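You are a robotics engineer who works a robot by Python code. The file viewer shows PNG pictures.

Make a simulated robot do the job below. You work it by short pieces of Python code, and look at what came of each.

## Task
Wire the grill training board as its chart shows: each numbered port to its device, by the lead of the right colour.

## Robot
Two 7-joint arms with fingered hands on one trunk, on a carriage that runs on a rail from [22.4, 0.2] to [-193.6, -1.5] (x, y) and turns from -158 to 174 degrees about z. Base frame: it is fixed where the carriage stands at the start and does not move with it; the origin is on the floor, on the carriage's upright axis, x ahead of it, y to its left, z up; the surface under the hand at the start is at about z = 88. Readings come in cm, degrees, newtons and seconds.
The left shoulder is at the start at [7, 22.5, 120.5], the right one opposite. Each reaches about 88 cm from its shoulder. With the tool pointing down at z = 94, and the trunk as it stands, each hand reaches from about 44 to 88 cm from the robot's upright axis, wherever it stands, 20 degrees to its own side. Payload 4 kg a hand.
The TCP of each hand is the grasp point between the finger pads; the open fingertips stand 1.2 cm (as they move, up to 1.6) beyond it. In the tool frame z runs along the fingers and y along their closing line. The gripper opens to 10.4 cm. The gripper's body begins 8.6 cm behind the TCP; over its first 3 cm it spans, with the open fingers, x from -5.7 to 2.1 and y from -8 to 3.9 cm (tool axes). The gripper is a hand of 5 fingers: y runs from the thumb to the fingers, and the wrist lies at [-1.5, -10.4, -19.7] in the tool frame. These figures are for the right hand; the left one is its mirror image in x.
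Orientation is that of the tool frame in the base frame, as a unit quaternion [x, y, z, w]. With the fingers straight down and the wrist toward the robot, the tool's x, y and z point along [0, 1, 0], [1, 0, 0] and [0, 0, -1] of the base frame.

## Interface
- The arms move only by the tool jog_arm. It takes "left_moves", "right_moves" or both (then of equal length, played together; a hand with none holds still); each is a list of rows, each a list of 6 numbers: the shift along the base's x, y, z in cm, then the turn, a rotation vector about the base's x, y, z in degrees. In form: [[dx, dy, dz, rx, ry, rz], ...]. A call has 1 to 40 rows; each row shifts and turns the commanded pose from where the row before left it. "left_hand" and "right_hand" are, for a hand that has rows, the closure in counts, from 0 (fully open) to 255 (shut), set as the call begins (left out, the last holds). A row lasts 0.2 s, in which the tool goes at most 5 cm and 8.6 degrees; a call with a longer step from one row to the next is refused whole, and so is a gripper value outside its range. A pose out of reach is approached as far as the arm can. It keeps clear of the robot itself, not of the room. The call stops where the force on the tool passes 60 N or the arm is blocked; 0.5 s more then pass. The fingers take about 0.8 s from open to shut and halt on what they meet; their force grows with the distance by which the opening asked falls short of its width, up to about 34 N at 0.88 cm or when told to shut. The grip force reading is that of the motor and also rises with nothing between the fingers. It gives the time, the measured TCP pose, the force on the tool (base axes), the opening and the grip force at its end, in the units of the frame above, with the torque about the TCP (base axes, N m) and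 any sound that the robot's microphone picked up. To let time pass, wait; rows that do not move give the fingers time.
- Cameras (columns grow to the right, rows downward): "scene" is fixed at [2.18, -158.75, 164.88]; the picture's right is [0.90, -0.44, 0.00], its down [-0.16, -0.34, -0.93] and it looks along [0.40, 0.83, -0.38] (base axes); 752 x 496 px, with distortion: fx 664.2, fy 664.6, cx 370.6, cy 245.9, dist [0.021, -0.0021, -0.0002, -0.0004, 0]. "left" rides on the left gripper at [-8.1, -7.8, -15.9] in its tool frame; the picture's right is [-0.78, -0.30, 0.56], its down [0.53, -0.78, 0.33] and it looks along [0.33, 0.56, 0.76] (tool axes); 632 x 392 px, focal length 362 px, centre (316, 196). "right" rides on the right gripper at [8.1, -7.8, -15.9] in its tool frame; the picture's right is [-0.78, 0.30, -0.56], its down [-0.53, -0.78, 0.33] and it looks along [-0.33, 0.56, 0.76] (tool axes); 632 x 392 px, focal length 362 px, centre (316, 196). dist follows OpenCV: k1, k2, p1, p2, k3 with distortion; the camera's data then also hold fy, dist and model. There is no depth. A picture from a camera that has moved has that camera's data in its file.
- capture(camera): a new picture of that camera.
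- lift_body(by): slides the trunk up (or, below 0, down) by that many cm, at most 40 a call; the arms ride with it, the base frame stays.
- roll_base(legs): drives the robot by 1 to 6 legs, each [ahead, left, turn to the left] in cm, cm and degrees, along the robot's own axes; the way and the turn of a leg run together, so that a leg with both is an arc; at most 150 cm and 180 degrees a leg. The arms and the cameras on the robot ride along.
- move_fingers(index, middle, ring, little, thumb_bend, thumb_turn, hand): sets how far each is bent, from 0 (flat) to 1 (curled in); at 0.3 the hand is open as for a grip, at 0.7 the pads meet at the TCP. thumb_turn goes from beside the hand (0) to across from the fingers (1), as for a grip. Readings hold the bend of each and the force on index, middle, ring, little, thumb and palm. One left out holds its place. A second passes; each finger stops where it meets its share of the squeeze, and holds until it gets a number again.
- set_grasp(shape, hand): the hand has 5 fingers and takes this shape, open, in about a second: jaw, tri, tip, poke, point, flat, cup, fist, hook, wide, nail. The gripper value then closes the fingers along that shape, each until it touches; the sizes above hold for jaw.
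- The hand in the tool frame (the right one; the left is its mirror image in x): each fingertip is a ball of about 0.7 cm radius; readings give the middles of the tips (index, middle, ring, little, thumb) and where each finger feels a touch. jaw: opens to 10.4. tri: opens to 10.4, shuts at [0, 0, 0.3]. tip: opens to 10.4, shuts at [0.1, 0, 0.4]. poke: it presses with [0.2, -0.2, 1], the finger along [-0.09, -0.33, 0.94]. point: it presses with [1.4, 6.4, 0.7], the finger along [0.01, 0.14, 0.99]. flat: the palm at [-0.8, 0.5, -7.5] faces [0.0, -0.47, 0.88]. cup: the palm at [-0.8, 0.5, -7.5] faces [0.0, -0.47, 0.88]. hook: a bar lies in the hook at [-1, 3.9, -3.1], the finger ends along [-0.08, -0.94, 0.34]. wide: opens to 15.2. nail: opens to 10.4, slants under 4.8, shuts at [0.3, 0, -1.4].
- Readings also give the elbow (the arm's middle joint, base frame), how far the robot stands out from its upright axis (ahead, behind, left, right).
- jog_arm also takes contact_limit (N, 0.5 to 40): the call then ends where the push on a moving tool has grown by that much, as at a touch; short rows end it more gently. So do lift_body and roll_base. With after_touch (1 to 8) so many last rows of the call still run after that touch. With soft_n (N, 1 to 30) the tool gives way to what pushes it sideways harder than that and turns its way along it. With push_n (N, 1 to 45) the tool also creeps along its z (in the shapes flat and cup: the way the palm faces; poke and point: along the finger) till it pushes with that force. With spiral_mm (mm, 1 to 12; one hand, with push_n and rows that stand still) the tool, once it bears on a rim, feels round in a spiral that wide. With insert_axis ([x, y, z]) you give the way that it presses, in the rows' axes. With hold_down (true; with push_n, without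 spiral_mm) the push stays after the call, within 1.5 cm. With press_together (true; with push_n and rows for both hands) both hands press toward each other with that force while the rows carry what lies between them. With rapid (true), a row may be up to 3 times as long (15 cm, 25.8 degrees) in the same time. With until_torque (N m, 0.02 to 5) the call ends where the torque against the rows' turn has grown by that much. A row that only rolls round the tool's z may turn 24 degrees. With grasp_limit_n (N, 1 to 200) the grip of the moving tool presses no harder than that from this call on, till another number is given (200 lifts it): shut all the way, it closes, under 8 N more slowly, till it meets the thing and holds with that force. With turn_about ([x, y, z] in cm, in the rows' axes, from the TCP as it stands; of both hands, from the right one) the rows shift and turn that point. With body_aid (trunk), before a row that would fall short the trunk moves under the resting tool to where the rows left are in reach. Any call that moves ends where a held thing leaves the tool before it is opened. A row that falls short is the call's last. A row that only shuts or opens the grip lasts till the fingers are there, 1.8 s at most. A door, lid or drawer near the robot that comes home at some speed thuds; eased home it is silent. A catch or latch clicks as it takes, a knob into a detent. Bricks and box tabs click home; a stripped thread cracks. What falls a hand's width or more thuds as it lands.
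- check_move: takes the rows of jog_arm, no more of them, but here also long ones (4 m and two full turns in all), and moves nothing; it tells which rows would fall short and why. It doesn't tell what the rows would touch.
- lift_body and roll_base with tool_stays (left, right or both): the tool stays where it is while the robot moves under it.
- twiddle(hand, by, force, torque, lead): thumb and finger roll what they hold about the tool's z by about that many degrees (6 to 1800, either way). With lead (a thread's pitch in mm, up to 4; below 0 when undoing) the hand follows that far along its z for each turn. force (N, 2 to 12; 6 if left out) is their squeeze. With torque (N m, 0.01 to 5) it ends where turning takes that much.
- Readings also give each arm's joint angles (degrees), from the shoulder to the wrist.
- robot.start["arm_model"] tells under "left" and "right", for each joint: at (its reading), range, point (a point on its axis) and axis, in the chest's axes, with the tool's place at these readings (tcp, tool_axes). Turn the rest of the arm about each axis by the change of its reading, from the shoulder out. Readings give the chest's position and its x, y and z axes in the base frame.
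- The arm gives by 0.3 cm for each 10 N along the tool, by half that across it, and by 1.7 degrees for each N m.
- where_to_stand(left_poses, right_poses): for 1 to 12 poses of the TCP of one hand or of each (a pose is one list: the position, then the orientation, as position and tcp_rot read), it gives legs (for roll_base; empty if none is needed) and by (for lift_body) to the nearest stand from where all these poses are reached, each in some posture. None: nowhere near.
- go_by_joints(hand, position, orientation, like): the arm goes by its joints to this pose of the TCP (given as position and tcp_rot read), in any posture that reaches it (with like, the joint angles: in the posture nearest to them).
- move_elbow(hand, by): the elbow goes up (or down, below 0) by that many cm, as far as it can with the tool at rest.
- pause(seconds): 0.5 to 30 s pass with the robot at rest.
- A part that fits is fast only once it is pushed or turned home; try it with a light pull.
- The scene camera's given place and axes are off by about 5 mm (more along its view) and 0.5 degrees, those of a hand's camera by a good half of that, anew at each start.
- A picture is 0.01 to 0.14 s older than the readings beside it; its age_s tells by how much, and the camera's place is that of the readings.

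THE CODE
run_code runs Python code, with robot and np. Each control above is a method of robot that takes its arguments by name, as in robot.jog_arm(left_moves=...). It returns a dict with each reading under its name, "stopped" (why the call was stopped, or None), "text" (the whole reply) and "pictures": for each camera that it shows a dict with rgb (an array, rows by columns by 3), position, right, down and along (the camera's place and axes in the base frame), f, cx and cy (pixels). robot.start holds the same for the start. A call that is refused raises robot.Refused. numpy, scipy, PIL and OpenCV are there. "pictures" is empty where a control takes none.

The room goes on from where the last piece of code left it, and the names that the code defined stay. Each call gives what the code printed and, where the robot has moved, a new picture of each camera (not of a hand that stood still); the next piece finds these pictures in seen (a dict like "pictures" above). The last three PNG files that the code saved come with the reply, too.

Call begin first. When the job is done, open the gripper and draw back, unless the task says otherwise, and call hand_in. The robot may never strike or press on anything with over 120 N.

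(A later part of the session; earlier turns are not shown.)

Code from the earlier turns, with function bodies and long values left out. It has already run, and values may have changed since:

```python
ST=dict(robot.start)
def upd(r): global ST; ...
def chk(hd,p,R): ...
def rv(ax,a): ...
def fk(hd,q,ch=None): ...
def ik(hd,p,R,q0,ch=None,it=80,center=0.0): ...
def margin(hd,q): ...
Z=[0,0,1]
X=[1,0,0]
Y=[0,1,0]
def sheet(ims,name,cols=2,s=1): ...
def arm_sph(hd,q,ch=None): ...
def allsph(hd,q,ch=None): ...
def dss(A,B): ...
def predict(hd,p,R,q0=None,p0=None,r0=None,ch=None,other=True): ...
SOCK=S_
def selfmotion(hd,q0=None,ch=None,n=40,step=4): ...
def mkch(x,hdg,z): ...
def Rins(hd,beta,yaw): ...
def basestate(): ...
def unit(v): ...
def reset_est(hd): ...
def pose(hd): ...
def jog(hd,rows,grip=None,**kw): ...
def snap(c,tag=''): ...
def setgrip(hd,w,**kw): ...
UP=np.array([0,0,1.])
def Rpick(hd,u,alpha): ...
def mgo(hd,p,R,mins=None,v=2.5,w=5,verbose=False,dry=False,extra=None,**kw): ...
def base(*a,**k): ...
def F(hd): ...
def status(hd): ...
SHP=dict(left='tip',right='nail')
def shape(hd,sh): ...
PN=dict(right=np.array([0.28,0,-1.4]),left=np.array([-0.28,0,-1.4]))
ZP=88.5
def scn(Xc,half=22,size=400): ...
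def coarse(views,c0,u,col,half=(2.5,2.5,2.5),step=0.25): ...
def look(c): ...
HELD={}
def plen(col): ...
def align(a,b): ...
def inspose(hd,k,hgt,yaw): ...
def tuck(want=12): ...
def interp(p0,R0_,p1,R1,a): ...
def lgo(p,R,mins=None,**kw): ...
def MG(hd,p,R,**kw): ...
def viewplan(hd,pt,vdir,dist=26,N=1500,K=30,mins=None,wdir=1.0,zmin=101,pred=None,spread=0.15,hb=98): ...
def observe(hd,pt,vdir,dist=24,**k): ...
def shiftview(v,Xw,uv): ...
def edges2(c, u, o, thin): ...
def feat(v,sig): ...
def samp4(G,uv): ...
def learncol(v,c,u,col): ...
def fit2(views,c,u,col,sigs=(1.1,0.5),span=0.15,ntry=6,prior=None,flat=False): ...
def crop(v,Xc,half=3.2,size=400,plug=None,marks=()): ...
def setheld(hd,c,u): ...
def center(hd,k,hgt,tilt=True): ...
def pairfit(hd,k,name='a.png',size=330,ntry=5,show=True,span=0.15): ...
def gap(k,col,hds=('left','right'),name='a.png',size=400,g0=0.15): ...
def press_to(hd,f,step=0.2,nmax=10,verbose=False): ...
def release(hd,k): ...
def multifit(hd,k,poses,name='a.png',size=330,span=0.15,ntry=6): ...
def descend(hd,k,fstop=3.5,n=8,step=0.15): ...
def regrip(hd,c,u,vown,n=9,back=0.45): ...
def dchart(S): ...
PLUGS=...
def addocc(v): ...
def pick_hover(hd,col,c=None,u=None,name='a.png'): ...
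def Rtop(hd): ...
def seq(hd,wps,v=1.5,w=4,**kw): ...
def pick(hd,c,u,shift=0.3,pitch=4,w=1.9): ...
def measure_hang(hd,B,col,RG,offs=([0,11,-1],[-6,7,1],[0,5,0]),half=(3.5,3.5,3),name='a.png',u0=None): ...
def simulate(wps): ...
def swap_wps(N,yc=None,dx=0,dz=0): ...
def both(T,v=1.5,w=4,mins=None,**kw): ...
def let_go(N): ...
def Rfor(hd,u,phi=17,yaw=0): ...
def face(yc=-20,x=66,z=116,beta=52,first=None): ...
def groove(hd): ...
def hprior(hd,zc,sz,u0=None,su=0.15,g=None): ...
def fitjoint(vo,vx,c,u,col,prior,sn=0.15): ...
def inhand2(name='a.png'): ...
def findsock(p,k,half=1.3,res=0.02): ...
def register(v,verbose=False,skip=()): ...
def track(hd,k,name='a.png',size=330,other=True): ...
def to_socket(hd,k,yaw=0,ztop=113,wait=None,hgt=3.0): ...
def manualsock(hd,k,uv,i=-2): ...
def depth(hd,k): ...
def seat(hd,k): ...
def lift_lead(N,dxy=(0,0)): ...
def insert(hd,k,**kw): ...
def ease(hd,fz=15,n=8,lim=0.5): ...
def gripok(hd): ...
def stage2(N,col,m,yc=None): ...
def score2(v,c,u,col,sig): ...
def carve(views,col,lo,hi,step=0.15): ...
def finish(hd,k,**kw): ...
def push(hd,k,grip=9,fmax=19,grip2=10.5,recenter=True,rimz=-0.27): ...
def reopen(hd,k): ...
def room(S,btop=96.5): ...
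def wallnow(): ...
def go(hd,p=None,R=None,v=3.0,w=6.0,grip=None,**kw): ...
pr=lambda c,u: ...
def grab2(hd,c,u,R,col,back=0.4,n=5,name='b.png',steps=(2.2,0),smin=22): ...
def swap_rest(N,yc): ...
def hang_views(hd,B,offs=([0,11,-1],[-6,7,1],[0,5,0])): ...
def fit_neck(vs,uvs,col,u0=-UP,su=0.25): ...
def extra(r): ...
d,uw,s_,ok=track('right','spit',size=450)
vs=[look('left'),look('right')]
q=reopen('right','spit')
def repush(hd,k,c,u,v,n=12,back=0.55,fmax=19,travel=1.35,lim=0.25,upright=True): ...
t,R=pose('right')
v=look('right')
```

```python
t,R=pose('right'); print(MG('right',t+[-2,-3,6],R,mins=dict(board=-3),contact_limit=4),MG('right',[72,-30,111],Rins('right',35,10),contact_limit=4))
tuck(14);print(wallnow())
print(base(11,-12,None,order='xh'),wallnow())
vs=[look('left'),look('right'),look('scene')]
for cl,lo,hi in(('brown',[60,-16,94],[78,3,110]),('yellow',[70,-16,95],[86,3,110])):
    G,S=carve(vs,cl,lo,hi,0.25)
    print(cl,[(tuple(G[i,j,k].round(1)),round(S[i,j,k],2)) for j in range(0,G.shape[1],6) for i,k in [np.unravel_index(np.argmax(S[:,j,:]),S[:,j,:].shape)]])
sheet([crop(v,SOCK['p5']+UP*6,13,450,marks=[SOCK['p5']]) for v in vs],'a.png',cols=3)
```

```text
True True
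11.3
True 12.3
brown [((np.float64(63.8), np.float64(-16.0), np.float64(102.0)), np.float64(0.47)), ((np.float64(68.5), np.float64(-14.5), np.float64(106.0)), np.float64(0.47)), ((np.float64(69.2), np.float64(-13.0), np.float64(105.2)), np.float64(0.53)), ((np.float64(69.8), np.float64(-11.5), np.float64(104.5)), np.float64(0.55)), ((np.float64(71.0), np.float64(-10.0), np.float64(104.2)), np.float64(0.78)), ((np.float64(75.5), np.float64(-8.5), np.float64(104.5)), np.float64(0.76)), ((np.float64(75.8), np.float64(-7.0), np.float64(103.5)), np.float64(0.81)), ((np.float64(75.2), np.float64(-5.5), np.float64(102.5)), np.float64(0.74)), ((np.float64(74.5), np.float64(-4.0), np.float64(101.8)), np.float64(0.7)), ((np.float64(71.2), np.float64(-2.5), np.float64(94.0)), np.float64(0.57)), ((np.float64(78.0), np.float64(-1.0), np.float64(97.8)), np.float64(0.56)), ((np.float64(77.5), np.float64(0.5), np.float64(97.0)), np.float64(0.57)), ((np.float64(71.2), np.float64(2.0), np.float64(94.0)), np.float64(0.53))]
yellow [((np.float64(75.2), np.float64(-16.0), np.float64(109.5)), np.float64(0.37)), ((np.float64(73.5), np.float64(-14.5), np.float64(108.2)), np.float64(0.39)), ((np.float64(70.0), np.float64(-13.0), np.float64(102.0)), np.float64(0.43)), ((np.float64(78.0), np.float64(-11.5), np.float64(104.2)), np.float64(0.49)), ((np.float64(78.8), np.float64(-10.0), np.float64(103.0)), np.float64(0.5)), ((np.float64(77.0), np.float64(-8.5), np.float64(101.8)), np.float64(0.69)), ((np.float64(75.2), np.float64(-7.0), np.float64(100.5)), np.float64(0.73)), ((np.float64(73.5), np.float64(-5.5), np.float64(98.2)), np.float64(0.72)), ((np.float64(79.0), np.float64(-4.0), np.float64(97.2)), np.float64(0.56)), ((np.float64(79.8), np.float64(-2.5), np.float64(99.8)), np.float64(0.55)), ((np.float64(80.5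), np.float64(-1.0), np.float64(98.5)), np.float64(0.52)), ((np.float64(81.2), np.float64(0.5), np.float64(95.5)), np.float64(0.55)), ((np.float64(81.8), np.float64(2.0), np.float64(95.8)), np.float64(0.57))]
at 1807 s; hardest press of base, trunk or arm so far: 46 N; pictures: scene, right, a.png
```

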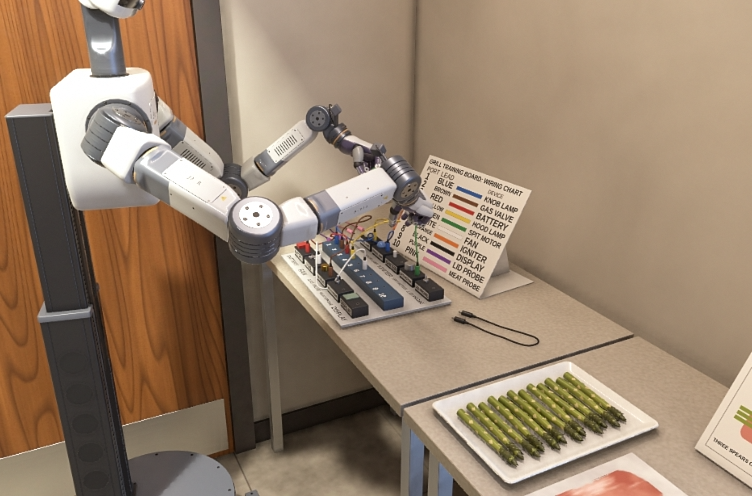

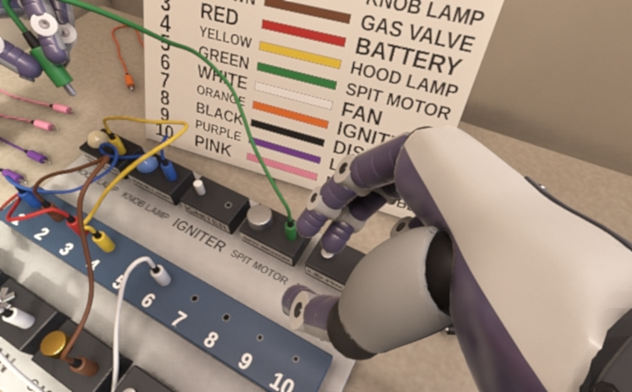

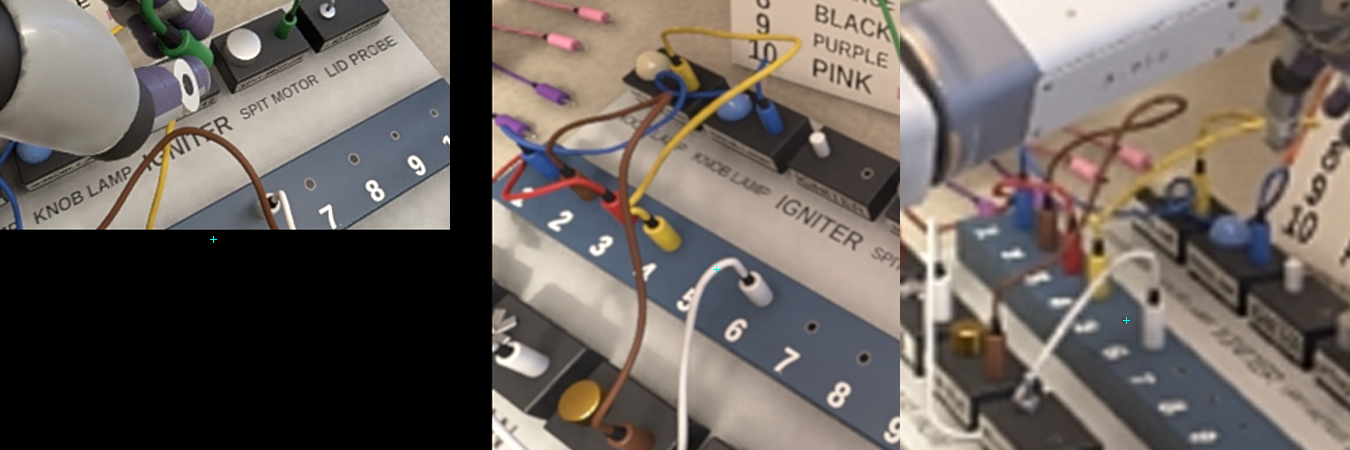

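```python
p,R=inspose('left','p5',17,0)
ok=MG('left',p+[0,-3.2,0],R,v=1.5);print(ok,wallnow())
p,R=inspose('left','p5',8.3,0)
ok=ok and MG('left',p+[0,-3.2,0],R,mins=dict(board=-6),v=1,contact_limit=3);print(ok,F('left'))
ims=[crop(look('right'),SOCK['p5']+UP*6,9,450,marks=[SOCK['p5']])]
ok=ok and MG('left',p+[0,0.3,0],R,mins=dict(board=-6),v=0.7,contact_limit=3);print(ok,F('left'))
ims.append(crop(look('right'),SOCK['p5']+UP*6,9,450,marks=[SOCK['p5']]))
p,R=inspose('left','p5',3,0)
ok=ok and MG('left',p,R,mins=dict(board=-6),v=0.8,contact_limit=3);print(ok,F('left'),wallnow())
ims.append(crop(look('right'),SOCK['p5']+UP*6,9,450,marks=[SOCK['p5']]));sheet(ims,'b.png',cols=3)
print(track('left','p5',size=450))
```

```text
True 12.7
True [-0.2 -0.3  0.6]
True [-0.7 -0.8 -0.2]
True [ 0.2 -0.3 -0.1] 8.3
track left p5 c [ 0.04 -0.09  0.79] u [ 0.16 -0.01  0.99] [30] socks ['p5', 'p7', 'p8', 'p9', 'ign', 'lid'] vis-est [0.05 0.11 0.01] tip-socket [-0.04 -0.03  3.04] tilt [-0.04 -0.07]
(array([-0.04, -0.03,  3.04]), array([-0.04, -0.07, -1.  ]), 30, True)
at 1818 s; hardest press of base, trunk or arm so far: 46 N; pictures: scene, left, b.png, a.png
```

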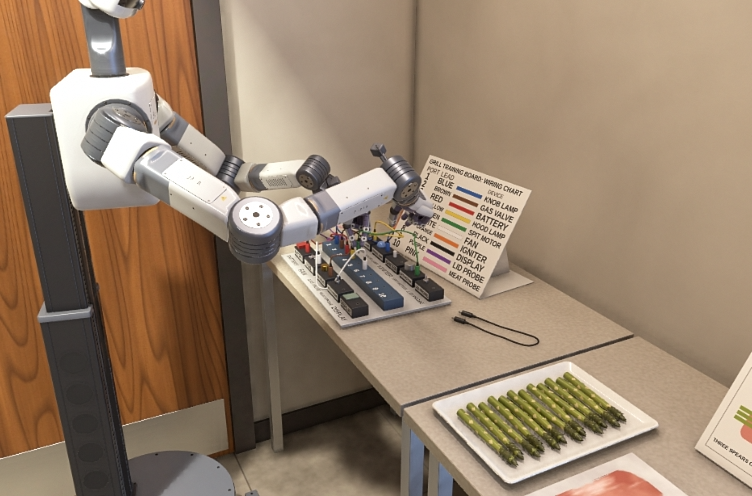

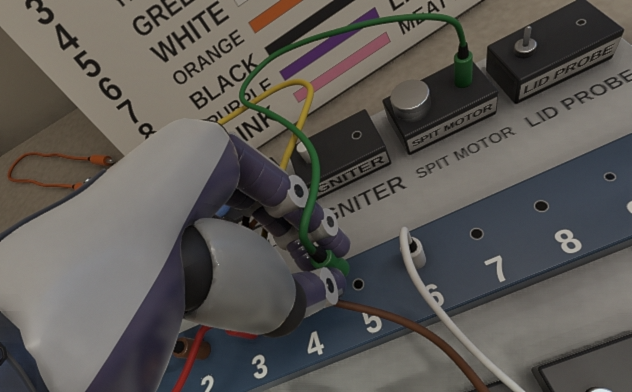

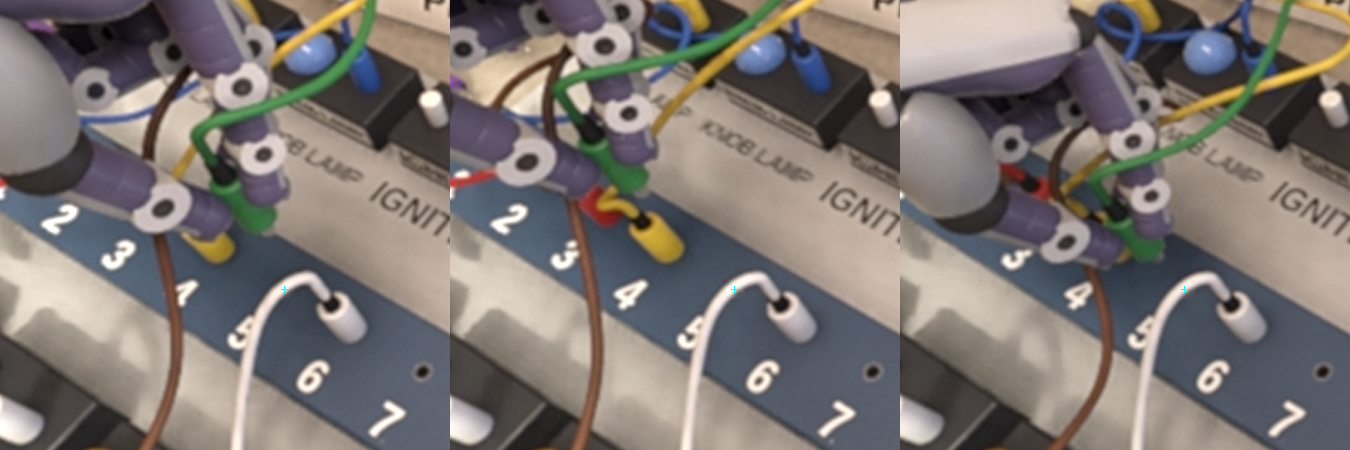

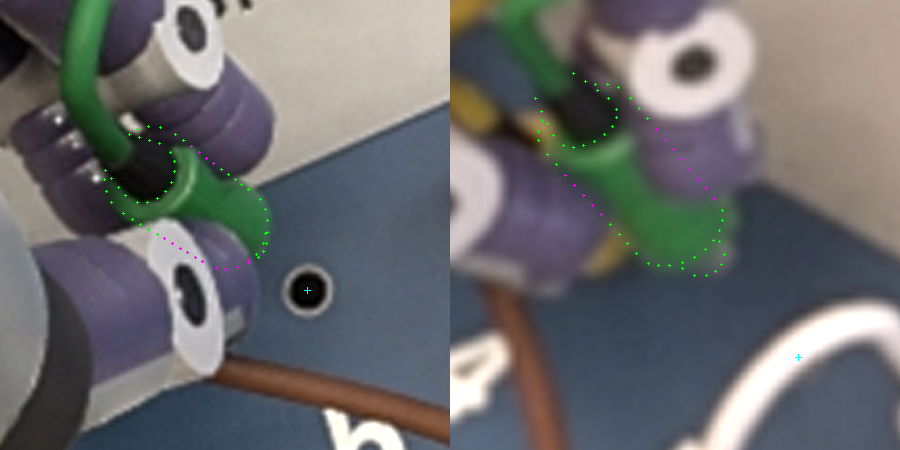

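```python
H=HELD['left'];H['u']=unit([0.18,0.01,0.98]);H['u0']=H['u'].copy()
center('left','p5',1.5); d,uw,s_,ok=track('left','p5',size=450)
def push(hd,k,grip=9,fmax=17,grip2=12,recenter=True,rimz=-0.27,limy=0.18):
    if recenter:center(hd,k,0.25)
    log=[];z0=depth(hd,k);cmd=0;firm=0;full=plen(HELD[hd]['col'])-1.3;res='?';f=F(hd);lat=np.zeros(2);l0=lat.copy()
    for i in range(36):
        st=0.15 if f[2]<8 else (0.1 if f[2]<12.5 else 0.06)
        dxy=np.zeros(2)
        if firm and f[2]>3.5:
            dxy=np.clip(np.where(abs(f[:2])>0.6,f[:2],0)*[0.06,0.04],-0.1,0.1)
            if abs(lat[1]-l0[1]+dxy[1])>limy:dxy[1]=0
        elif not firm and f[2]>1.3: dxy=np.clip(f[:2]*0.07,-0.08,0.08);st=0.05 if f[2]>2.2 else 0.1
        if np.linalg.norm(lat+dxy)>0.7:dxy*=0
        lat+=dxy
        r=jog(hd,[[dxy[0],dxy[1],-st,0,0,0]]+[[0]*6]*2);cmd+=st;f=F(hd);dz=z0-cmd;log.append('%.2f:%.1f(%.1f,%.1f)'%(dz,f[2],f[0],f[1]))
        if any('snap' in e or 'click' in e for e in extra(r)): res='snap';break
        if r['stopped'] or extra(r): res='event %s'%extra(r);break
        if not firm and f[2]>2.2:
            if f[2]>3.6+max(0,rimz-dz)*8: res='rim';break
            if dz<rimz-0.05: jog(hd,[[0]*6]*2,255,grasp_limit_n=grip);firm=1;f=F(hd);l0=lat.copy()
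        if firm==1 and f[2]>6.5 and dz<-0.6 and grip2>grip:
            r=jog(hd,[[0]*6]*2,255,grasp_limit_n=grip2);firm=2;f=F(hd)
            if any('snap' in e or 'click' in e for e in extra(r)): res='snap';break
        if f[2]>fmax: res='force';break
        if dz<-(full+1.15): res='slip';break
    print('push',hd,k,res,' '.join(log),'lat',lat);status(hd);return res
if s_>25 and ok: print(finish('left','p5'))
```

```text
track left p5 c [ 0.04 -0.12  0.79] u [ 0.15 -0.04  0.99] [32] socks ['p5', 'p7', 'p8', 'ign'] vis-est [-0.02 -0.05 -0.1 ] tip-socket [-0.18 -0.14  1.37] tilt [-0.05 -0.03]
push left p5 snap 0.10:0.2(-0.2,-0.0) -0.05:1.1(-0.1,0.1) -0.20:2.5(-0.1,-0.1) -0.25:2.8(-0.2,0.6) -0.30:3.4(-0.0,0.2) -0.35:3.9(-0.4,0.2) -0.50:5.8(0.4,1.0) -0.65:6.1(0.2,1.9) -0.80:7.6(0.5,1.4) -0.95:8.1(-0.2,0.3) -1.05:9.6(-0.1,0.3) -1.15:10.9(-0.2,0.4) -1.25:12.2(0.1,1.8) -1.35:12.2(0.5,1.3) -1.45:12.3(-0.8,1.1) -1.55:10.3(0.2,0.7) lat [-0.12  0.2 ]
left p [71.4  -8.91 94.03] F [ 0.17  0.73 10.27] w 0.0 gf 12.6 ff [9.9, 8.9, 0.0, 0.1, 13.5, 0.0] tips [-1.0, 0.34, 0.52] [0.22, -0.97, 0.34] touch [[-0.66, 0.27, 0.36], [0.49, 0.37, 0.93], -, -, [0.04, -0.6, 0.42]] ['heard: snap']
seated at [ 0.33  1.38 13.68] []
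left p [71.41 -5.42 99.12] F [-0.7 -1.1  1. ] w 2.68 gf 0.0 ff [0.1, 0.0, 0.0, 0.0, 0.0, 0.0] tips [-0.78, 1.99, 0.42] [0.03, -2.11, 0.32] touch None []
sounds []
gap p5 0.16 per view [0.3  0.14] [40. 32.]
snap
at 1843 s; hardest press of base, trunk or arm so far: 46 N; pictures: scene, left, a.png, b.png
```

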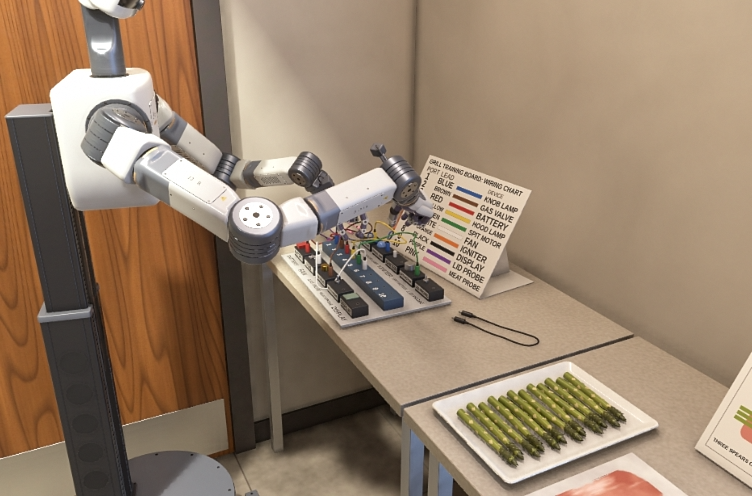

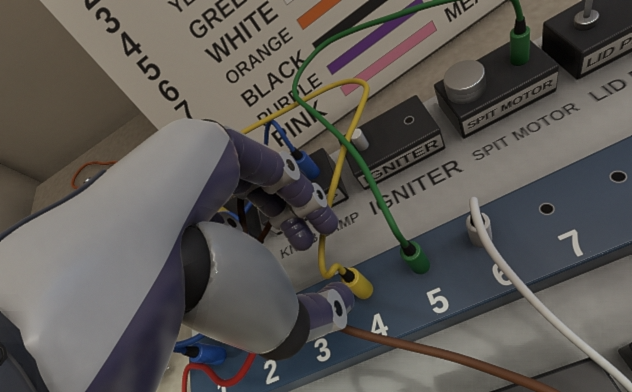

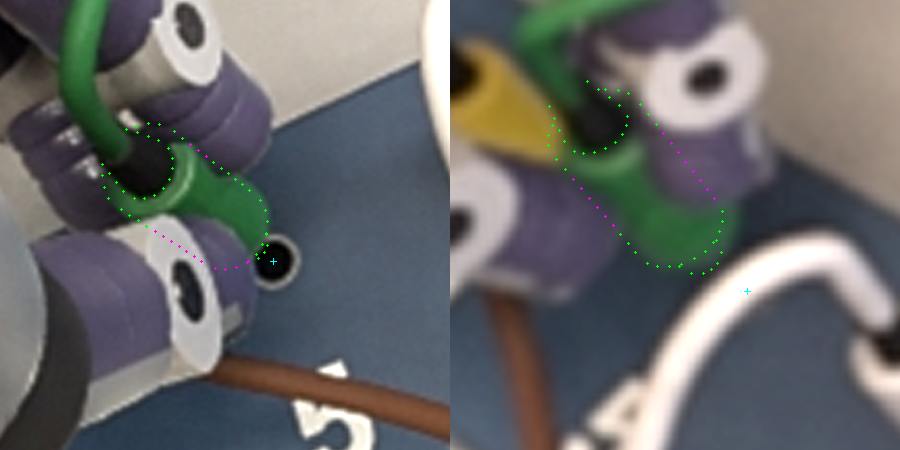

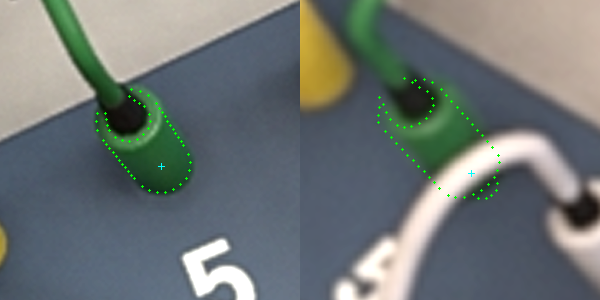

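```python
t,R=pose('left'); print(MG('left',t+[0,-0.5,6],R,mins=dict(board=-3),contact_limit=3,v=1.2),F('left'),MG('left',t+[0,0,15],R,contact_limit=3),wallnow())
c,u=PLUGS['orange'];c=np.r_[c,ZP];R=Rpick('left',np.r_[u,0],0);R=rv(R.apply([1,0,0]),-4)*R;p=c-R.apply(PN['left']+[0,0.3,0])
for st in ([20,-12,128],[20,-18,128],[20,-6,128],[20,-12,134],[17,-15,130],[21,-24,130]):
  for q0 in ([30,10,0,60,20,-60,10],[45,5,-40,50,40,-40,20]):
    q,e=ik('left',p,R,np.array(q0,float),mkch(*st),it=80)
    print(st,q.round(),round(e,2),round(margin('left',q),1),{k:round(float(v),1) for k,v in room(allsph('left',q,mkch(*st))).items()})
print(ST['left_joint angles'],basestate())
print([(j['at'],j['range']) for j in robot.start['arm_model']['left']['joints']] if 'joints' in robot.start['arm_model']['left'] else robot.start['arm_model']['left'].keys())
```

```text
True [-0.4 -0.9  0.2] True 6.9
[20, -12, 128] [ 41.  21.  -6.  53.  42. -59. -35.] 0.0 44.0 {'wall': 4.6, 'back': 14.6, 'table': -2.5, 'board': 5.3, 'chart': 6.8}
[20, -12, 128] [ 47.  34. -38.  53.  64. -48. -24.] 0.0 51.1 {'wall': 0.5, 'back': 14.6, 'table': -2.5, 'board': 5.3, 'chart': 6.8}
[20, -18, 128] [ 34.  27.  -1.  60.  44. -61. -32.] 0.0 50.2 {'wall': 4.0, 'back': 14.6, 'table': -2.5, 'board': 5.3, 'chart': 6.8}
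[20, -18, 128] [ 40.  43. -34.  60.  66. -47. -20.] 0.0 58.5 {'wall': -0.2, 'back': 14.6, 'table': -2.5, 'board': 5.3, 'chart': 6.8}
[20, -6, 128] [ 48.  14. -10.  43.  41. -57. -38.] 0.01 37.1 {'wall': 5.3, 'back': 14.6, 'table': -2.5, 'board': 5.3, 'chart': 6.8}
[20, -6, 128] [ 53.  24. -40.  43.  64. -47. -29.] 0.01 41.4 {'wall': 1.9, 'back': 14.6, 'table': -2.5, 'board': 5.3, 'chart': 6.8}
[20, -12, 134] [ 42.  19.  -6.  41.  45. -50. -43.] 0.0 38.8 {'wall': 5.9, 'back': 14.6, 'table': -2.5, 'board': 5.3, 'chart': 6.8}
[20, -12, 134] [ 47.  29. -38.  41.  69. -41. -34.] 0.01 38.9 {'wall': 3.0, 'back': 14.6, 'table': -2.5, 'board': 5.3, 'chart': 6.8}
[17, -15, 130] [ 46.  22.  -4.  40.  44. -54. -42.] 0.01 37.8 {'wall': 6.3, 'back': 14.6, 'table': -2.5, 'board': 5.3, 'chart': 6.8}
[17, -15, 130] [ 50.  32. -36.  40.  69. -45. -34.] 0.0 37.8 {'wall': 3.2, 'back': 14.6, 'table': -2.5, 'board': 5.3, 'chart': 6.8}
[21, -24, 130] [ 23.  32.   6.  67.  47. -59. -31.] 0.0 55.5 {'wall': 3.3, 'back': 14.6, 'table': -2.5, 'board': 5.3, 'chart': 6.8}
[21, -24, 130] [ 29.  52. -31.  67.  69. -41. -16.] 0.0 64.6 {'wall': -0.1, 'back': 14.6, 'table': -2.5, 'board': 5.3, 'chart': 6.8}
[52.4, 21.0, -46.4, 106.0, 23.1, -98.9, 63.7] [ 11.18 -12.07 134.98]
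dict_keys(['at', 'range', 'point', 'axis', 'slides', 'tcp', 'tool_axes'])
at 1851 s; hardest press of base, trunk or arm so far: 46 N; pictures: scene, left
```

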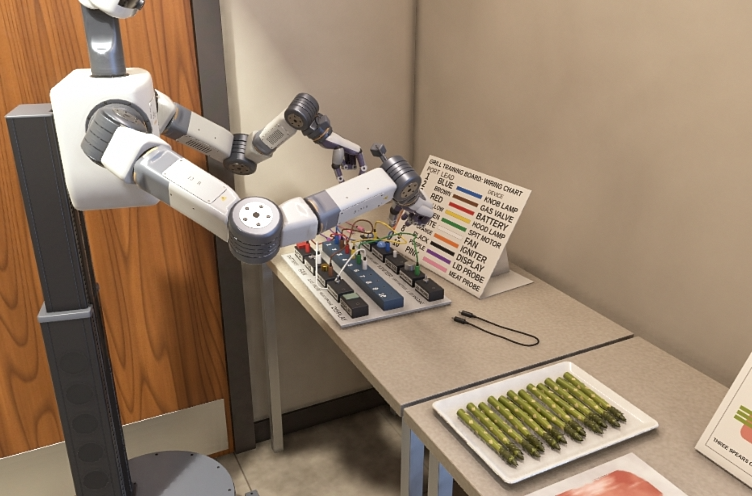

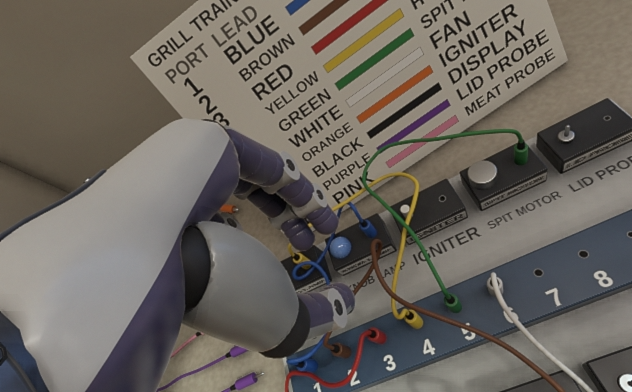

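```python
ph=p+R.apply([1.5,-3,-9])
for st in ([17,-12,130],[17,-6,130],[15,-12,127],[19,-10,132]):
  for nm,pp in(('pick',p),('hover',ph)):
    best=None
    for q0 in ([35,10,10,50,20,-60,-30],[35,5,25,50,10,-60,-40],[35,0,40,50,0,-60,-40],[35,0,60,50,-10,-60,-40]):
        q,e=ik('left',pp,R,np.array(q0,float),mkch(*st),it=80);r=room(arm_sph('left',q,mkch(*st))[0]);r2=room(allsph('left',q,mkch(*st)))
        print(st,nm,q.round(),round(e,2),round(margin('left',q),1),round(float(r2['wall']),1),round(float(r['table']),1),round(float(r['board']),1),fk('left',q,mkch(*st))[2][3].round(1))
```

```text
[17, -12, 130] pick [ 51.  14.  10.  34.  31. -55. -49.] 0.0 31.5 8.8 9.1 10.4 [ 56.4  23.3 110.6]
[17, -12, 130] pick [ 52.  10.  24.  34.  19. -57. -54.] 0.0 31.6 10.7 9.1 10.4 [ 56.6  21.3 110.8]
[17, -12, 130] pick [ 53.   7.  35.  34.  10. -58. -58.] 0.01 29.9 12.4 9.1 10.4 [ 57.   19.8 111.3]
[17, -12, 130] pick [ 56.   4.  48.  34.  -1. -58. -63.] 0.0 27.1 13.1 9.1 10.4 [ 57.5  18.4 112.2]
[17, -12, 130] hover [ 45.  17.  11.  57.  30. -73. -41.] 0.0 39.7 6.4 13.8 10.9 [ 54.6  25.4 108.6]
[17, -12, 130] hover [ 48.  10.  24.  57.  18. -76. -48.] 0.0 33.0 9.8 13.8 9.1 [ 55.2  21.7 108.9]
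[17, -12, 130] hover [ 51.   5.  35.  57.   9. -78. -54.] 0.0 28.0 9.8 14.3 8.9 [ 55.9  18.9 109.8]
[17, -12, 130] hover [ 55.   0.  47.  57.  -1. -78. -61.] 0.0 23.2 9.8 15.6 8.8 [ 56.7  16.2 111.5]
[17, -6, 130] pick [ 65.   9.   8.   7.  32. -43. -58.] 0.15 4.9 8.6 9.1 10.3 [ 58.   23.9 117.7]
[17, -6, 130] pick [ 65.   8.  22.   7.  19. -44. -59.] 0.15 4.9 8.6 9.1 10.3 [ 58.   23.9 117.7]
[17, -6, 130] pick [ 66.   8.  33.   7.   8. -44. -60.] 0.15 4.9 8.7 9.1 10.3 [ 58.   23.9 117.7]
[17, -6, 130] pick [ 66.   7.  46.   7.  -3. -44. -61.] 0.15 4.9 9.0 9.1 10.3 [ 58.   23.9 117.7]
[17, -6, 130] hover [ 52.  11.   7.  48.  28. -69. -43.] 0.0 34.0 6.2 16.1 12.7 [ 54.2  25.5 110.8]
[17, -6, 130] hover [ 53.   5.  21.  48.  17. -72. -49.] 0.01 28.3 9.3 16.0 11.5 [ 54.7  22.5 111.1]
[17, -6, 130] hover [ 55.   1.  32.  48.   7. -73. -54.] 0.0 23.9 9.8 16.4 11.5 [ 55.2  20.2 112. ]
[17, -6, 130] hover [ 58.  -3.  44.  48.  -3. -73. -60.] 0.01 19.7 9.8 17.5 11.4 [ 55.8  18.  113.4]
[15, -12, 127] pick [ 57.  14.  10.  26.  30. -55. -50.] 0.01 24.5 8.8 9.1 10.4 [ 56.4  23.2 110.9]
[15, -12, 127] pick [ 58.  11.  23.  27.  18. -56. -54.] 0.02 24.6 10.3 9.1 10.4 [ 56.6  21.8 111. ]
[15, -12, 127] pick [ 59.   9.  35.  26.   8. -57. -57.] 0.01 24.4 11.5 9.1 10.4 [ 56.8  20.8 111.5]
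[15, -12, 127] pick [ 61.   7.  47.  27.  -3. -57. -61.] 0.01 24.5 12.8 9.1 10.4 [ 57.1  19.7 112.1]
[15, -12, 127] hover [ 51.  17.  10.  52.  29. -74. -41.] 0.01 40.3 6.5 13.6 10.6 [ 54.6  25.3 108.4]
[15, -12, 127] hover [ 53.  11.  24.  52.  17. -76. -48.] 0.02 34.2 9.8 13.5 9.1 [ 55.2  22.  108.6]
[15, -12, 127] hover [ 56.   7.  34.  52.   8. -77. -53.] 0.0 29.7 9.8 14.0 8.9 [ 55.7  19.6 109.5]
[15, -12, 127] hover [ 60.   2.  46.  52.  -3. -78. -59.] 0.01 25.4 9.8 15.1 8.9 [ 56.4  17.1 111. ]
[19, -10, 132] pick [ 47.  11.   9.  37.  31. -55. -49.] 0.01 34.5 8.6 9.1 10.4 [ 56.4  23.4 110.9]
[19, -10, 132] pick [ 48.   7.  23.  37.  20. -57. -55.] 0.02 30.1 10.8 9.1 10.4 [ 56.7  21.3 111.1]
[19, -10, 132] pick [ 50.   4.  35.  37.  10. -58. -59.] 0.01 26.8 12.7 9.1 10.4 [ 57.1  19.6 111.7]
[19, -10, 132] pick [ 53.   1.  48.  37.   0. -58. -64.] 0.02 23.7 13.1 9.1 10.4 [ 57.7  17.9 112.7]
[19, -10, 132] hover [ 42.  14.  11.  60.  30. -72. -41.] 0.02 37.5 6.2 14.2 11.3 [ 54.5  25.6 109. ]
[19, -10, 132] hover [ 44.   7.  24.  60.  19. -76. -49.] 0.0 30.3 9.8 14.2 9.4 [ 55.2  21.6 109.3]
[19, -10, 132] hover [ 47.   2.  34.  60.   9. -77. -55.] 0.01 24.9 9.8 14.7 9.2 [ 55.9  18.7 110.2]
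[19, -10, 132] hover [ 52.  -3.  47.  60.  -1. -78. -62.] 0.01 19.9 9.8 16.1 9.1 [ 56.9  15.8 112. ]
at 1851 s; hardest press of base, trunk or arm so far: 46 N; pictures: none, as the robot has not moved
```

```python
def creep(p,R,step=4,want=11,wmin=4.5,**kw):
    p0,R0=pose('left');p=np.array(p,float);n=int(np.ceil(max(np.linalg.norm(p-p0)/step,np.degrees((R*R0.inv()).magnitude())/10,1)));log=[]
    for i in range(1,n+1):
        tuck(want);pi,Ri=interp(p0,R0,p,R,i/n);mins=dict(wall=wmin);mins.update(kw.get('mins',{}))
        ok=mgo('left',pi,Ri,mins=mins,v=kw.get('v',1.5),w=4,**({'contact_limit':kw['contact_limit']} if 'contact_limit' in kw else {}));log.append(wallnow())
        if not ok: print('creep stopped',log,ST['left_joint angles']);return False
    print('creep wall',log,ST['left_joint angles']);return True
print(MG('right',[70,-36,120],Rins('right',20,0)))
print(creep([78,-5,119],Rins('left',8,10)))
print(base(17,-12,131,order='xz'),wallnow())
Ror=R
print(creep([88,6,116],interp(p,Rins('left',8,10),p,Ror,0.6)[1]))
```

```text
True
creep wall [11.0, 11.1, 11.5] [57.4, 12.1, -31.6, 89.3, 24.9, -97.4, 38.1]
True
True 12.4
creep wall [10.0, 9.7, 9.2, 8.6] [54.4, 16.8, -14.3, 86.3, 29.9, -95.1, 6.3]
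True
at 1867 s; hardest press of base, trunk or arm so far: 46 N; pictures: scene, right, left
```

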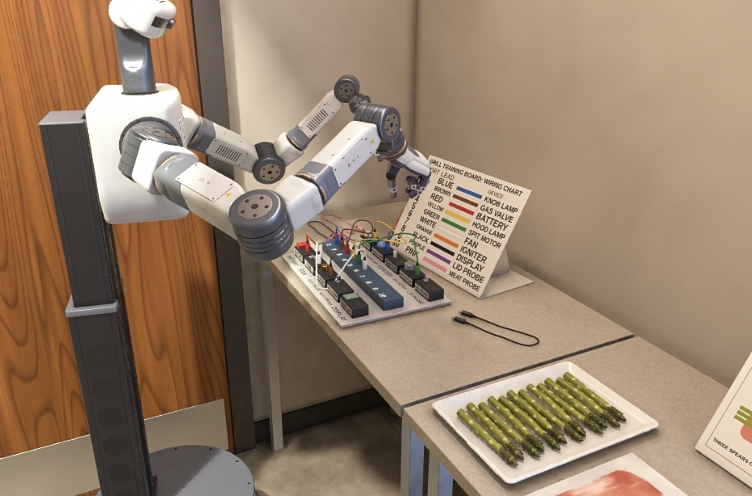

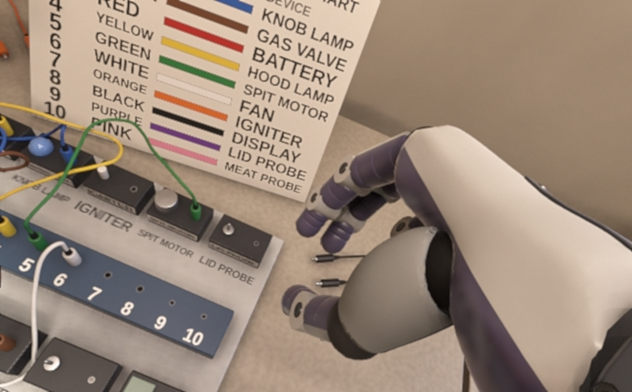

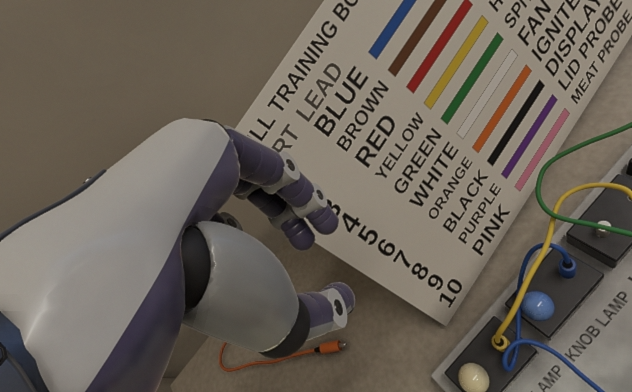

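```python
sm=selfmotion('left',n=14,step=5)
print(fk('left',ST['left_joint angles'])[2][3].round(1),ST['left_elbow'] if 'left_elbow' in ST else [k for k in ST if 'elbow' in k])
for q in sm[-1]:
    r=room(arm_sph('left',q)[0]);print(q.round(),fk('left',q)[2][3].round(1),round(r['wall'],1),round(r['board'],1))
```

```text
[ 57.5  24.1 113.5] [57.69, 24.05, 113.64]
[ 54.  15. -12.  86.  27. -96.   4.] [ 57.4  22.9 113.1] 9.6 12.3
[ 53.  12.  -9.  86.  25. -97.   2.] [ 57.2  21.7 112.7] 10.7 11.5
[ 53.  10.  -6.  86.  22. -98.  -0.] [ 57.1  20.5 112.4] 11.8 10.8
[ 53.   8.  -4.  86.  19. -99.  -2.] [ 56.9  19.3 112.2] 12.9 10.2
[  53.    6.   -1.   86.   16. -100.   -5.] [ 56.7  18.1 112.1] 14.1 9.8
[  53.    3.    1.   86.   14. -100.   -7.] [ 56.5  16.8 112. ] 15.1 9.5
[  53.    1.    4.   86.   11. -101.   -9.] [ 56.4  15.6 112.1] 15.5 9.4
[  53.   -1.    6.   86.    8. -101.  -12.] [ 56.2  14.4 112.1] 15.9 9.4
[  53.   -3.    9.   86.    5. -102.  -14.] [ 56.   13.2 112.3] 16.3 9.5
[  54.   -5.   11.   86.    2. -102.  -17.] [ 55.8  12.  112.5] 16.7 9.4
[  54.   -8.   14.   86.   -1. -102.  -19.] [ 55.6  10.8 112.8] 17.0 9.4
[  55.  -10.   16.   86.   -3. -102.  -21.] [ 55.4   9.7 113.2] 17.4 9.6
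[  56.  -12.   19.   86.   -6. -101.  -24.] [ 55.2   8.6 113.6] 17.8 9.9
[  56.  -14.   22.   86.   -9. -101.  -26.] [ 55.    7.5 114.1] 18.1 10.3
at 1867 s; hardest press of base, trunk or arm so far: 46 N; pictures: none, as the robot has not moved
```

```python
r=upd(robot.move_elbow(hand='left',by=-3.0));reset_est('left');print(r['text'][:400]);print(wallnow(),ST['left_joint angles'],ST['left_elbow'])
```

```text
clock: 1867.5
left_position: [88.04, 5.88, 115.79]
left_tcp_rot: [0.839, 0.543, -0.01, 0.036]
left_contact_force: [-0.8, 0.5, -0.2]
left_moment: [-0.01, -0.04, 0.01]
left_grip_width: 2.48
left_grip_force: 0.0
left_shape: tri
left_bend: [0.6, 0.6, 0.95, 0.96, 0.6, 1.0]
left_finger forces: [0.1, 0.1, 0.1, 0.0, 0.1, 0.0]
left_fingertips: [[-0.78, 1.99, 0.42], [0.87, 1.99, 0.35], [2.48, -0.64, -5.44],
10.8 [53.4, 12.2, -8.8, 86.4, 24.4, -97.4, 2.0] [57.08, 21.65, 112.85]
at 1868 s; hardest press of base, trunk or arm so far: 46 N; pictures: scene
```

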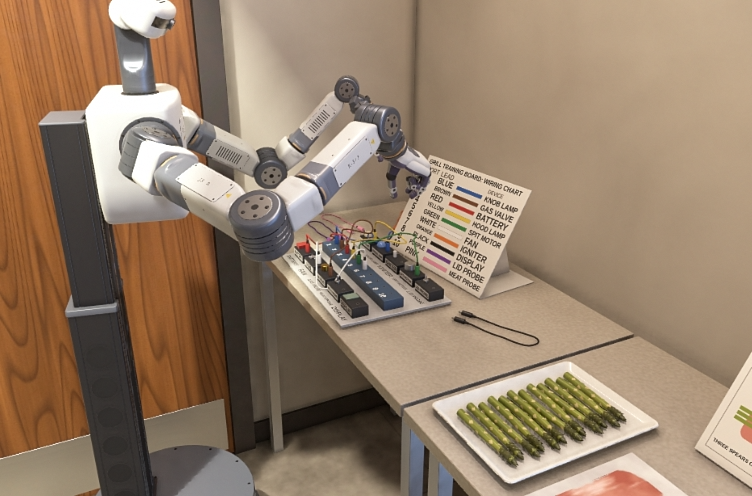

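```python
def tuck(want=12):
    q0=np.array(ST['left_joint angles']);w0=room(arm_sph('left',q0)[0])['wall']
    if w0>=want:return
    sm=selfmotion('left',n=40,step=5)[-1];z0=zp=fk('left',q0)[2][3][2];best=None;O=allsph('right',ST['right_joint angles'])
    for q in sm:
        A=arm_sph('left',q)[0];r=room(A);z=fk('left',q)[2][3][2]
        if r['wall']<min(2.5,w0-0.3) or r['table']<3 or r['board']<3 or zp-z<0.0 or q[1]<-2 or dss(A,O)<3:break
        zp=z
        if r['wall']>w0+0.7:best=z
        if r['wall']>want+1.5:break
    if best is not None and z0-best>0.15: upd(robot.move_elbow(hand='left',by=float(min(best-z0-0.3,-1))));reset_est('left')
print(base(14,-22,130,order='hxz'),wallnow());tuck(16);print(wallnow(),ST['left_joint angles'])
N,T,col='left','right','orange'
shape(N,'nail');setgrip(N,2.2,grasp_limit_n=5)
c,u=PLUGS[col];c=np.r_[c,ZP];u=unit(np.r_[u,0]);R=Rpick(N,u,0);ph=c-R.apply(PN[N])+R.apply([0,-1,-9])
ok=creep([93,15,110],R,want=16) and creep(ph,R,want=16)
if ok:
    upd(robot.pause(seconds=0.5));v=addocc(snap(N))
    c1,s1=max([coarse([v],c,rv(Z,a).apply(u),col,(1.5,1.5,0),0.15) for a in(-10,0,10)],key=lambda a:a[1])
    m=fit2([v],c1,u,col,flat=True,ntry=4);print(m);sheet([crop(v,m[0],3,300,plug=(m[0],m[1],False))],'a.png',cols=1)
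```

```text
True 11.8
15.3 [51.7, 15.5, 6.7, 87.9, 18.1, -102.0, -6.1]
creep wall [13.3, 11.6, 10.1] [52.0, 24.7, 9.8, 70.5, 27.0, -93.2, -25.5]
creep wall [9.6, 9.1, 8.8, 8.6] [48.0, 25.9, 11.8, 49.6, 30.3, -72.5, -38.5]
(array([97.24, 18.06, 88.5 ]), array([-0.58, -0.81,  0.  ]), [46])
at 1884 s; hardest press of base, trunk or arm so far: 46 N; pictures: scene, left, a.png
```

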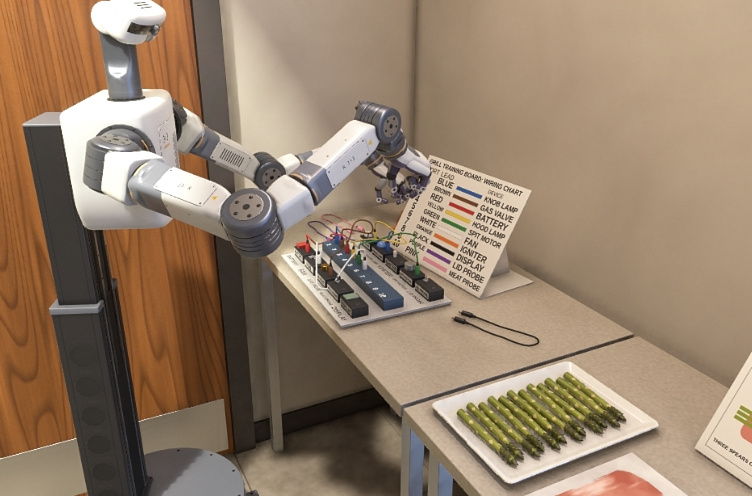

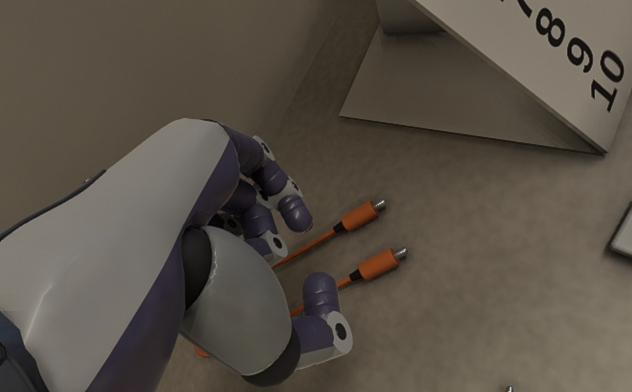

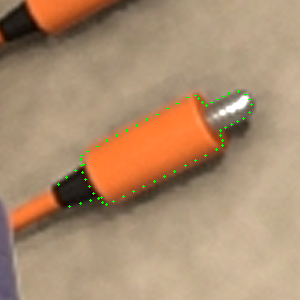

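```python
Rk=Rpick(N,m[1],0);Rk=rv(Rk.apply([1,0,0]),-4)*Rk;pk=m[0]-Rk.apply(PN[N]+[0,0.3,0])
q,mm=predict(N,pk,Rk);print(q,mm,chk(N,pk,Rk)[:80])
if mm['err']<0.1 and q[3]>14 and mm['wall']>5:
    ok=pick(N,m[0],m[1]);print(ok,wallnow())
    if ok: print(base(None,None,141,stay=None));status(N)
```

```text
[ 48.68  24.58  14.5   31.4   36.52 -56.08 -53.56] {'wall': 8.8, 'back': 14.3, 'table': -2.5, 'board': 5.6, 'chart': 6.7, 'other': 44.2, 'err': 0.0} every row is in reach
left fingertips at the last pose, as now bent (base frame)
STOPPED: stopped in row 10 (left hand): the force on the tool changed by as much as was asked; the commanded pose now lies on the row's line, as far along as the tool got
nail tips z [88.8  88.74]
left p [97.27 18.37 88.41] F [0.11 0.77 0.15] w 0.74 gf 5.3 ff [4.3, 0.1, 0.0, 0.1, 4.3, 0.0] tips [-0.46, 1.01, -1.29] [-0.25, -1.2, -1.62] touch [[-0.39, 0.48, -1.22], -, -, -, [-0.28, -0.65, -1.39]] []
True 9.2
base ('NOT MOVED', ['table']) {'wall': 9.3, 'back': 14.2, 'table': 1.2, 'board': 9.5, 'chart': 6.6, 'err': 0.0, 'other': 44.2} {'left': array([ 48.3,  24.8,  14. ,  34. ,  36.4, -58. , -52.1]), 'right': array([ 75.4,  34.6, -51.5,  82.4,  77. , -76.3,  24.6])}
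False
left p [97.16 18.33 88.34] F [0.11 0.77 0.15] w 0.74 gf 5.3 ff [4.3, 0.1, 0.0, 0.1, 4.3, 0.0] tips [-0.46, 1.01, -1.29] [-0.25, -1.2, -1.62] touch [[-0.39, 0.48, -1.22], -, -, -, [-0.28, -0.65, -1.39]] []
at 1893 s; hardest press of base, trunk or arm so far: 46 N; pictures: scene, left
```

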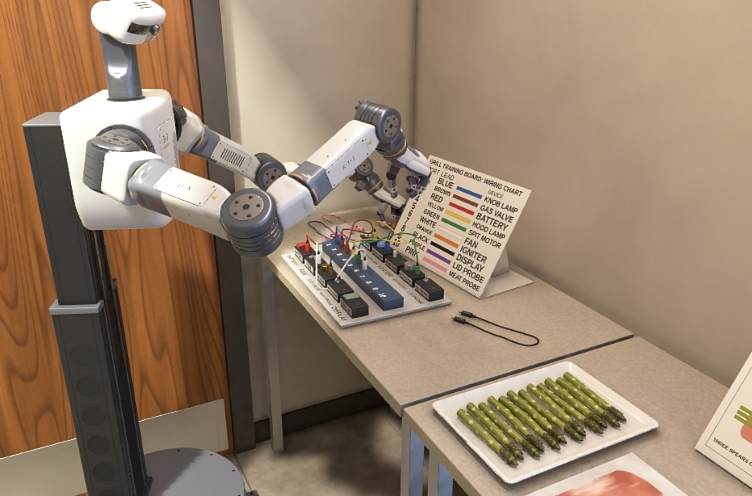

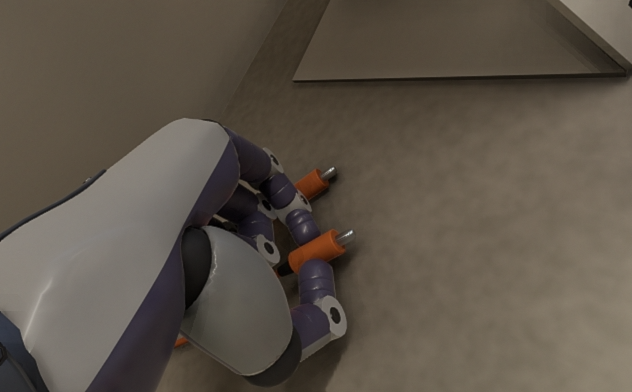

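```python
print(base(None,None,141,stay=None,mins=dict(table=-3)))
t,R=pose(N);Ra=rv(Y,-20)*Rins(N,12,10)
ok=creep([95,16,110],interp(t,R,t,Ra,0.4)[1],want=16,step=5)
ok=ok and creep([93,14,122],interp(t,R,t,Ra,0.8)[1],want=16,step=5)
ok=ok and creep([90,12,132],Ra,want=16,step=5)
status(N)
```

```text
True
creep wall [8.6, 8.4, 8.7] [37.5, 22.0, 16.4, 69.6, 30.6, -70.1, -27.1]
creep wall [9.0, 10.0, 10.7] [39.9, 19.1, 17.4, 88.1, 22.5, -80.1, -10.2]
creep wall [11.1, 11.8, 12.4] [46.7, 18.5, 14.7, 98.7, 17.6, -92.2, 0.2]
left p [ 89.98  11.97 131.98] F [-0.4 -0.4 -0.4] w 0.69 gf 5.1 ff [5.4, 0.1, 0.0, 0.1, 5.2, 0.0] tips [-0.43, 0.86, -1.38] [-0.25, -1.3, -1.59] touch [[-0.31, 0.42, -1.31], -, -, -, [-0.27, -0.71, -1.36]] []
at 1908 s; hardest press of base, trunk or arm so far: 46 N; pictures: scene, right, left
```

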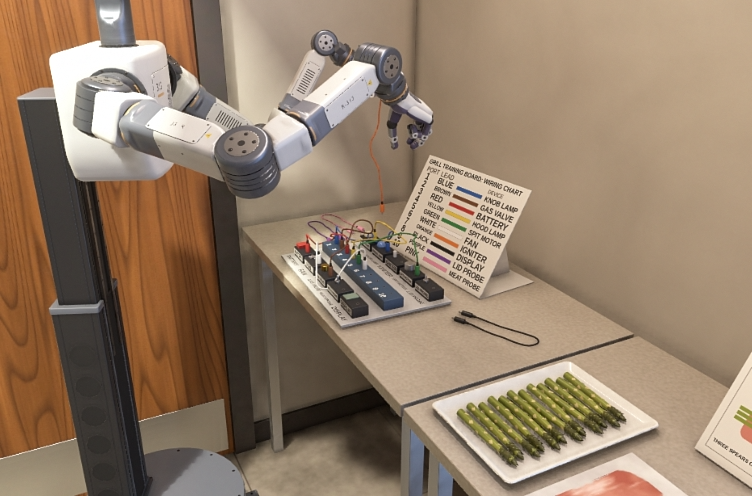

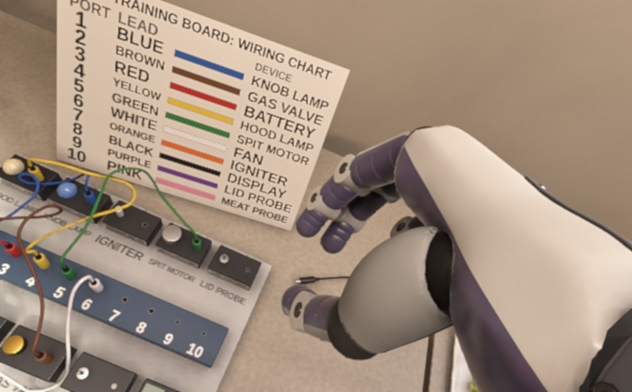

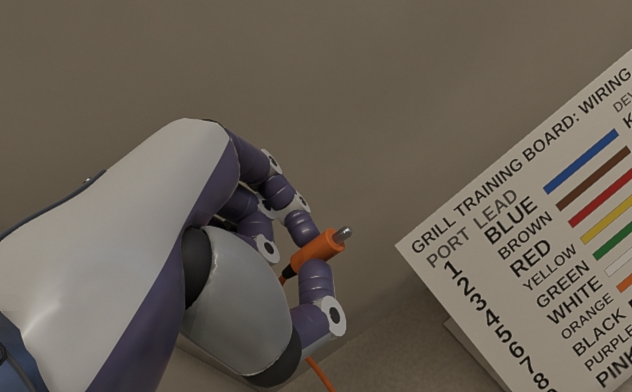

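```python
print(MG(T,[66,-44,118],Rins(T,20,0)))
ok=creep([82,10,142],Ra,want=16,step=5) and creep([76,6,151],Ra,want=16,step=5)
ok=ok and base(8,None,None,order='x');print(ok,wallnow())
ok=ok and creep([68,-10,151],interp(t,Ra,t,Rtop(N),0.5)[1],want=16,step=6) and creep([64,-24,149.5],Rtop(N),want=16,step=6)
ok=ok and base(None,-13,None,order='h');print(ok,wallnow())
if ok:
    upd(robot.pause(seconds=12))
    if SHP[T]!='tri':shape(T,'tri')
    setgrip(T,3.6,grasp_limit_n=5)
    m=measure_hang(T,pose(N)[0]+[1.3,4.2,-38.4],col,Rins(T,20,0))
```

```text
True
creep wall [13.3, 14.1, 15.0] [57.9, 17.8, 10.6, 110.2, 15.9, -113.0, 6.4]
creep wall [12.0, 8.8, 7.2] [76.2, 38.3, -17.4, 112.0, 43.3, -115.4, 39.6]
True 5.3
creep wall [6.6, 9.2, 13.2] [80.4, 25.4, -31.8, 109.3, 36.7, -106.8, 63.3]
creep wall [17.4, 18.1, 18.2] [78.9, 12.0, -42.5, 106.7, 24.2, -98.1, 84.2]
True 16.1
hang orange coarse 2.31 -> [ 65.26 -19.86 111.73] [-0.    0.02 -1.  ] [51, 46, 56] from upper [  1.44   4.13 -37.69]
at 1959 s; hardest press of base, trunk or arm so far: 46 N; pictures: scene, right, left, a.png
```

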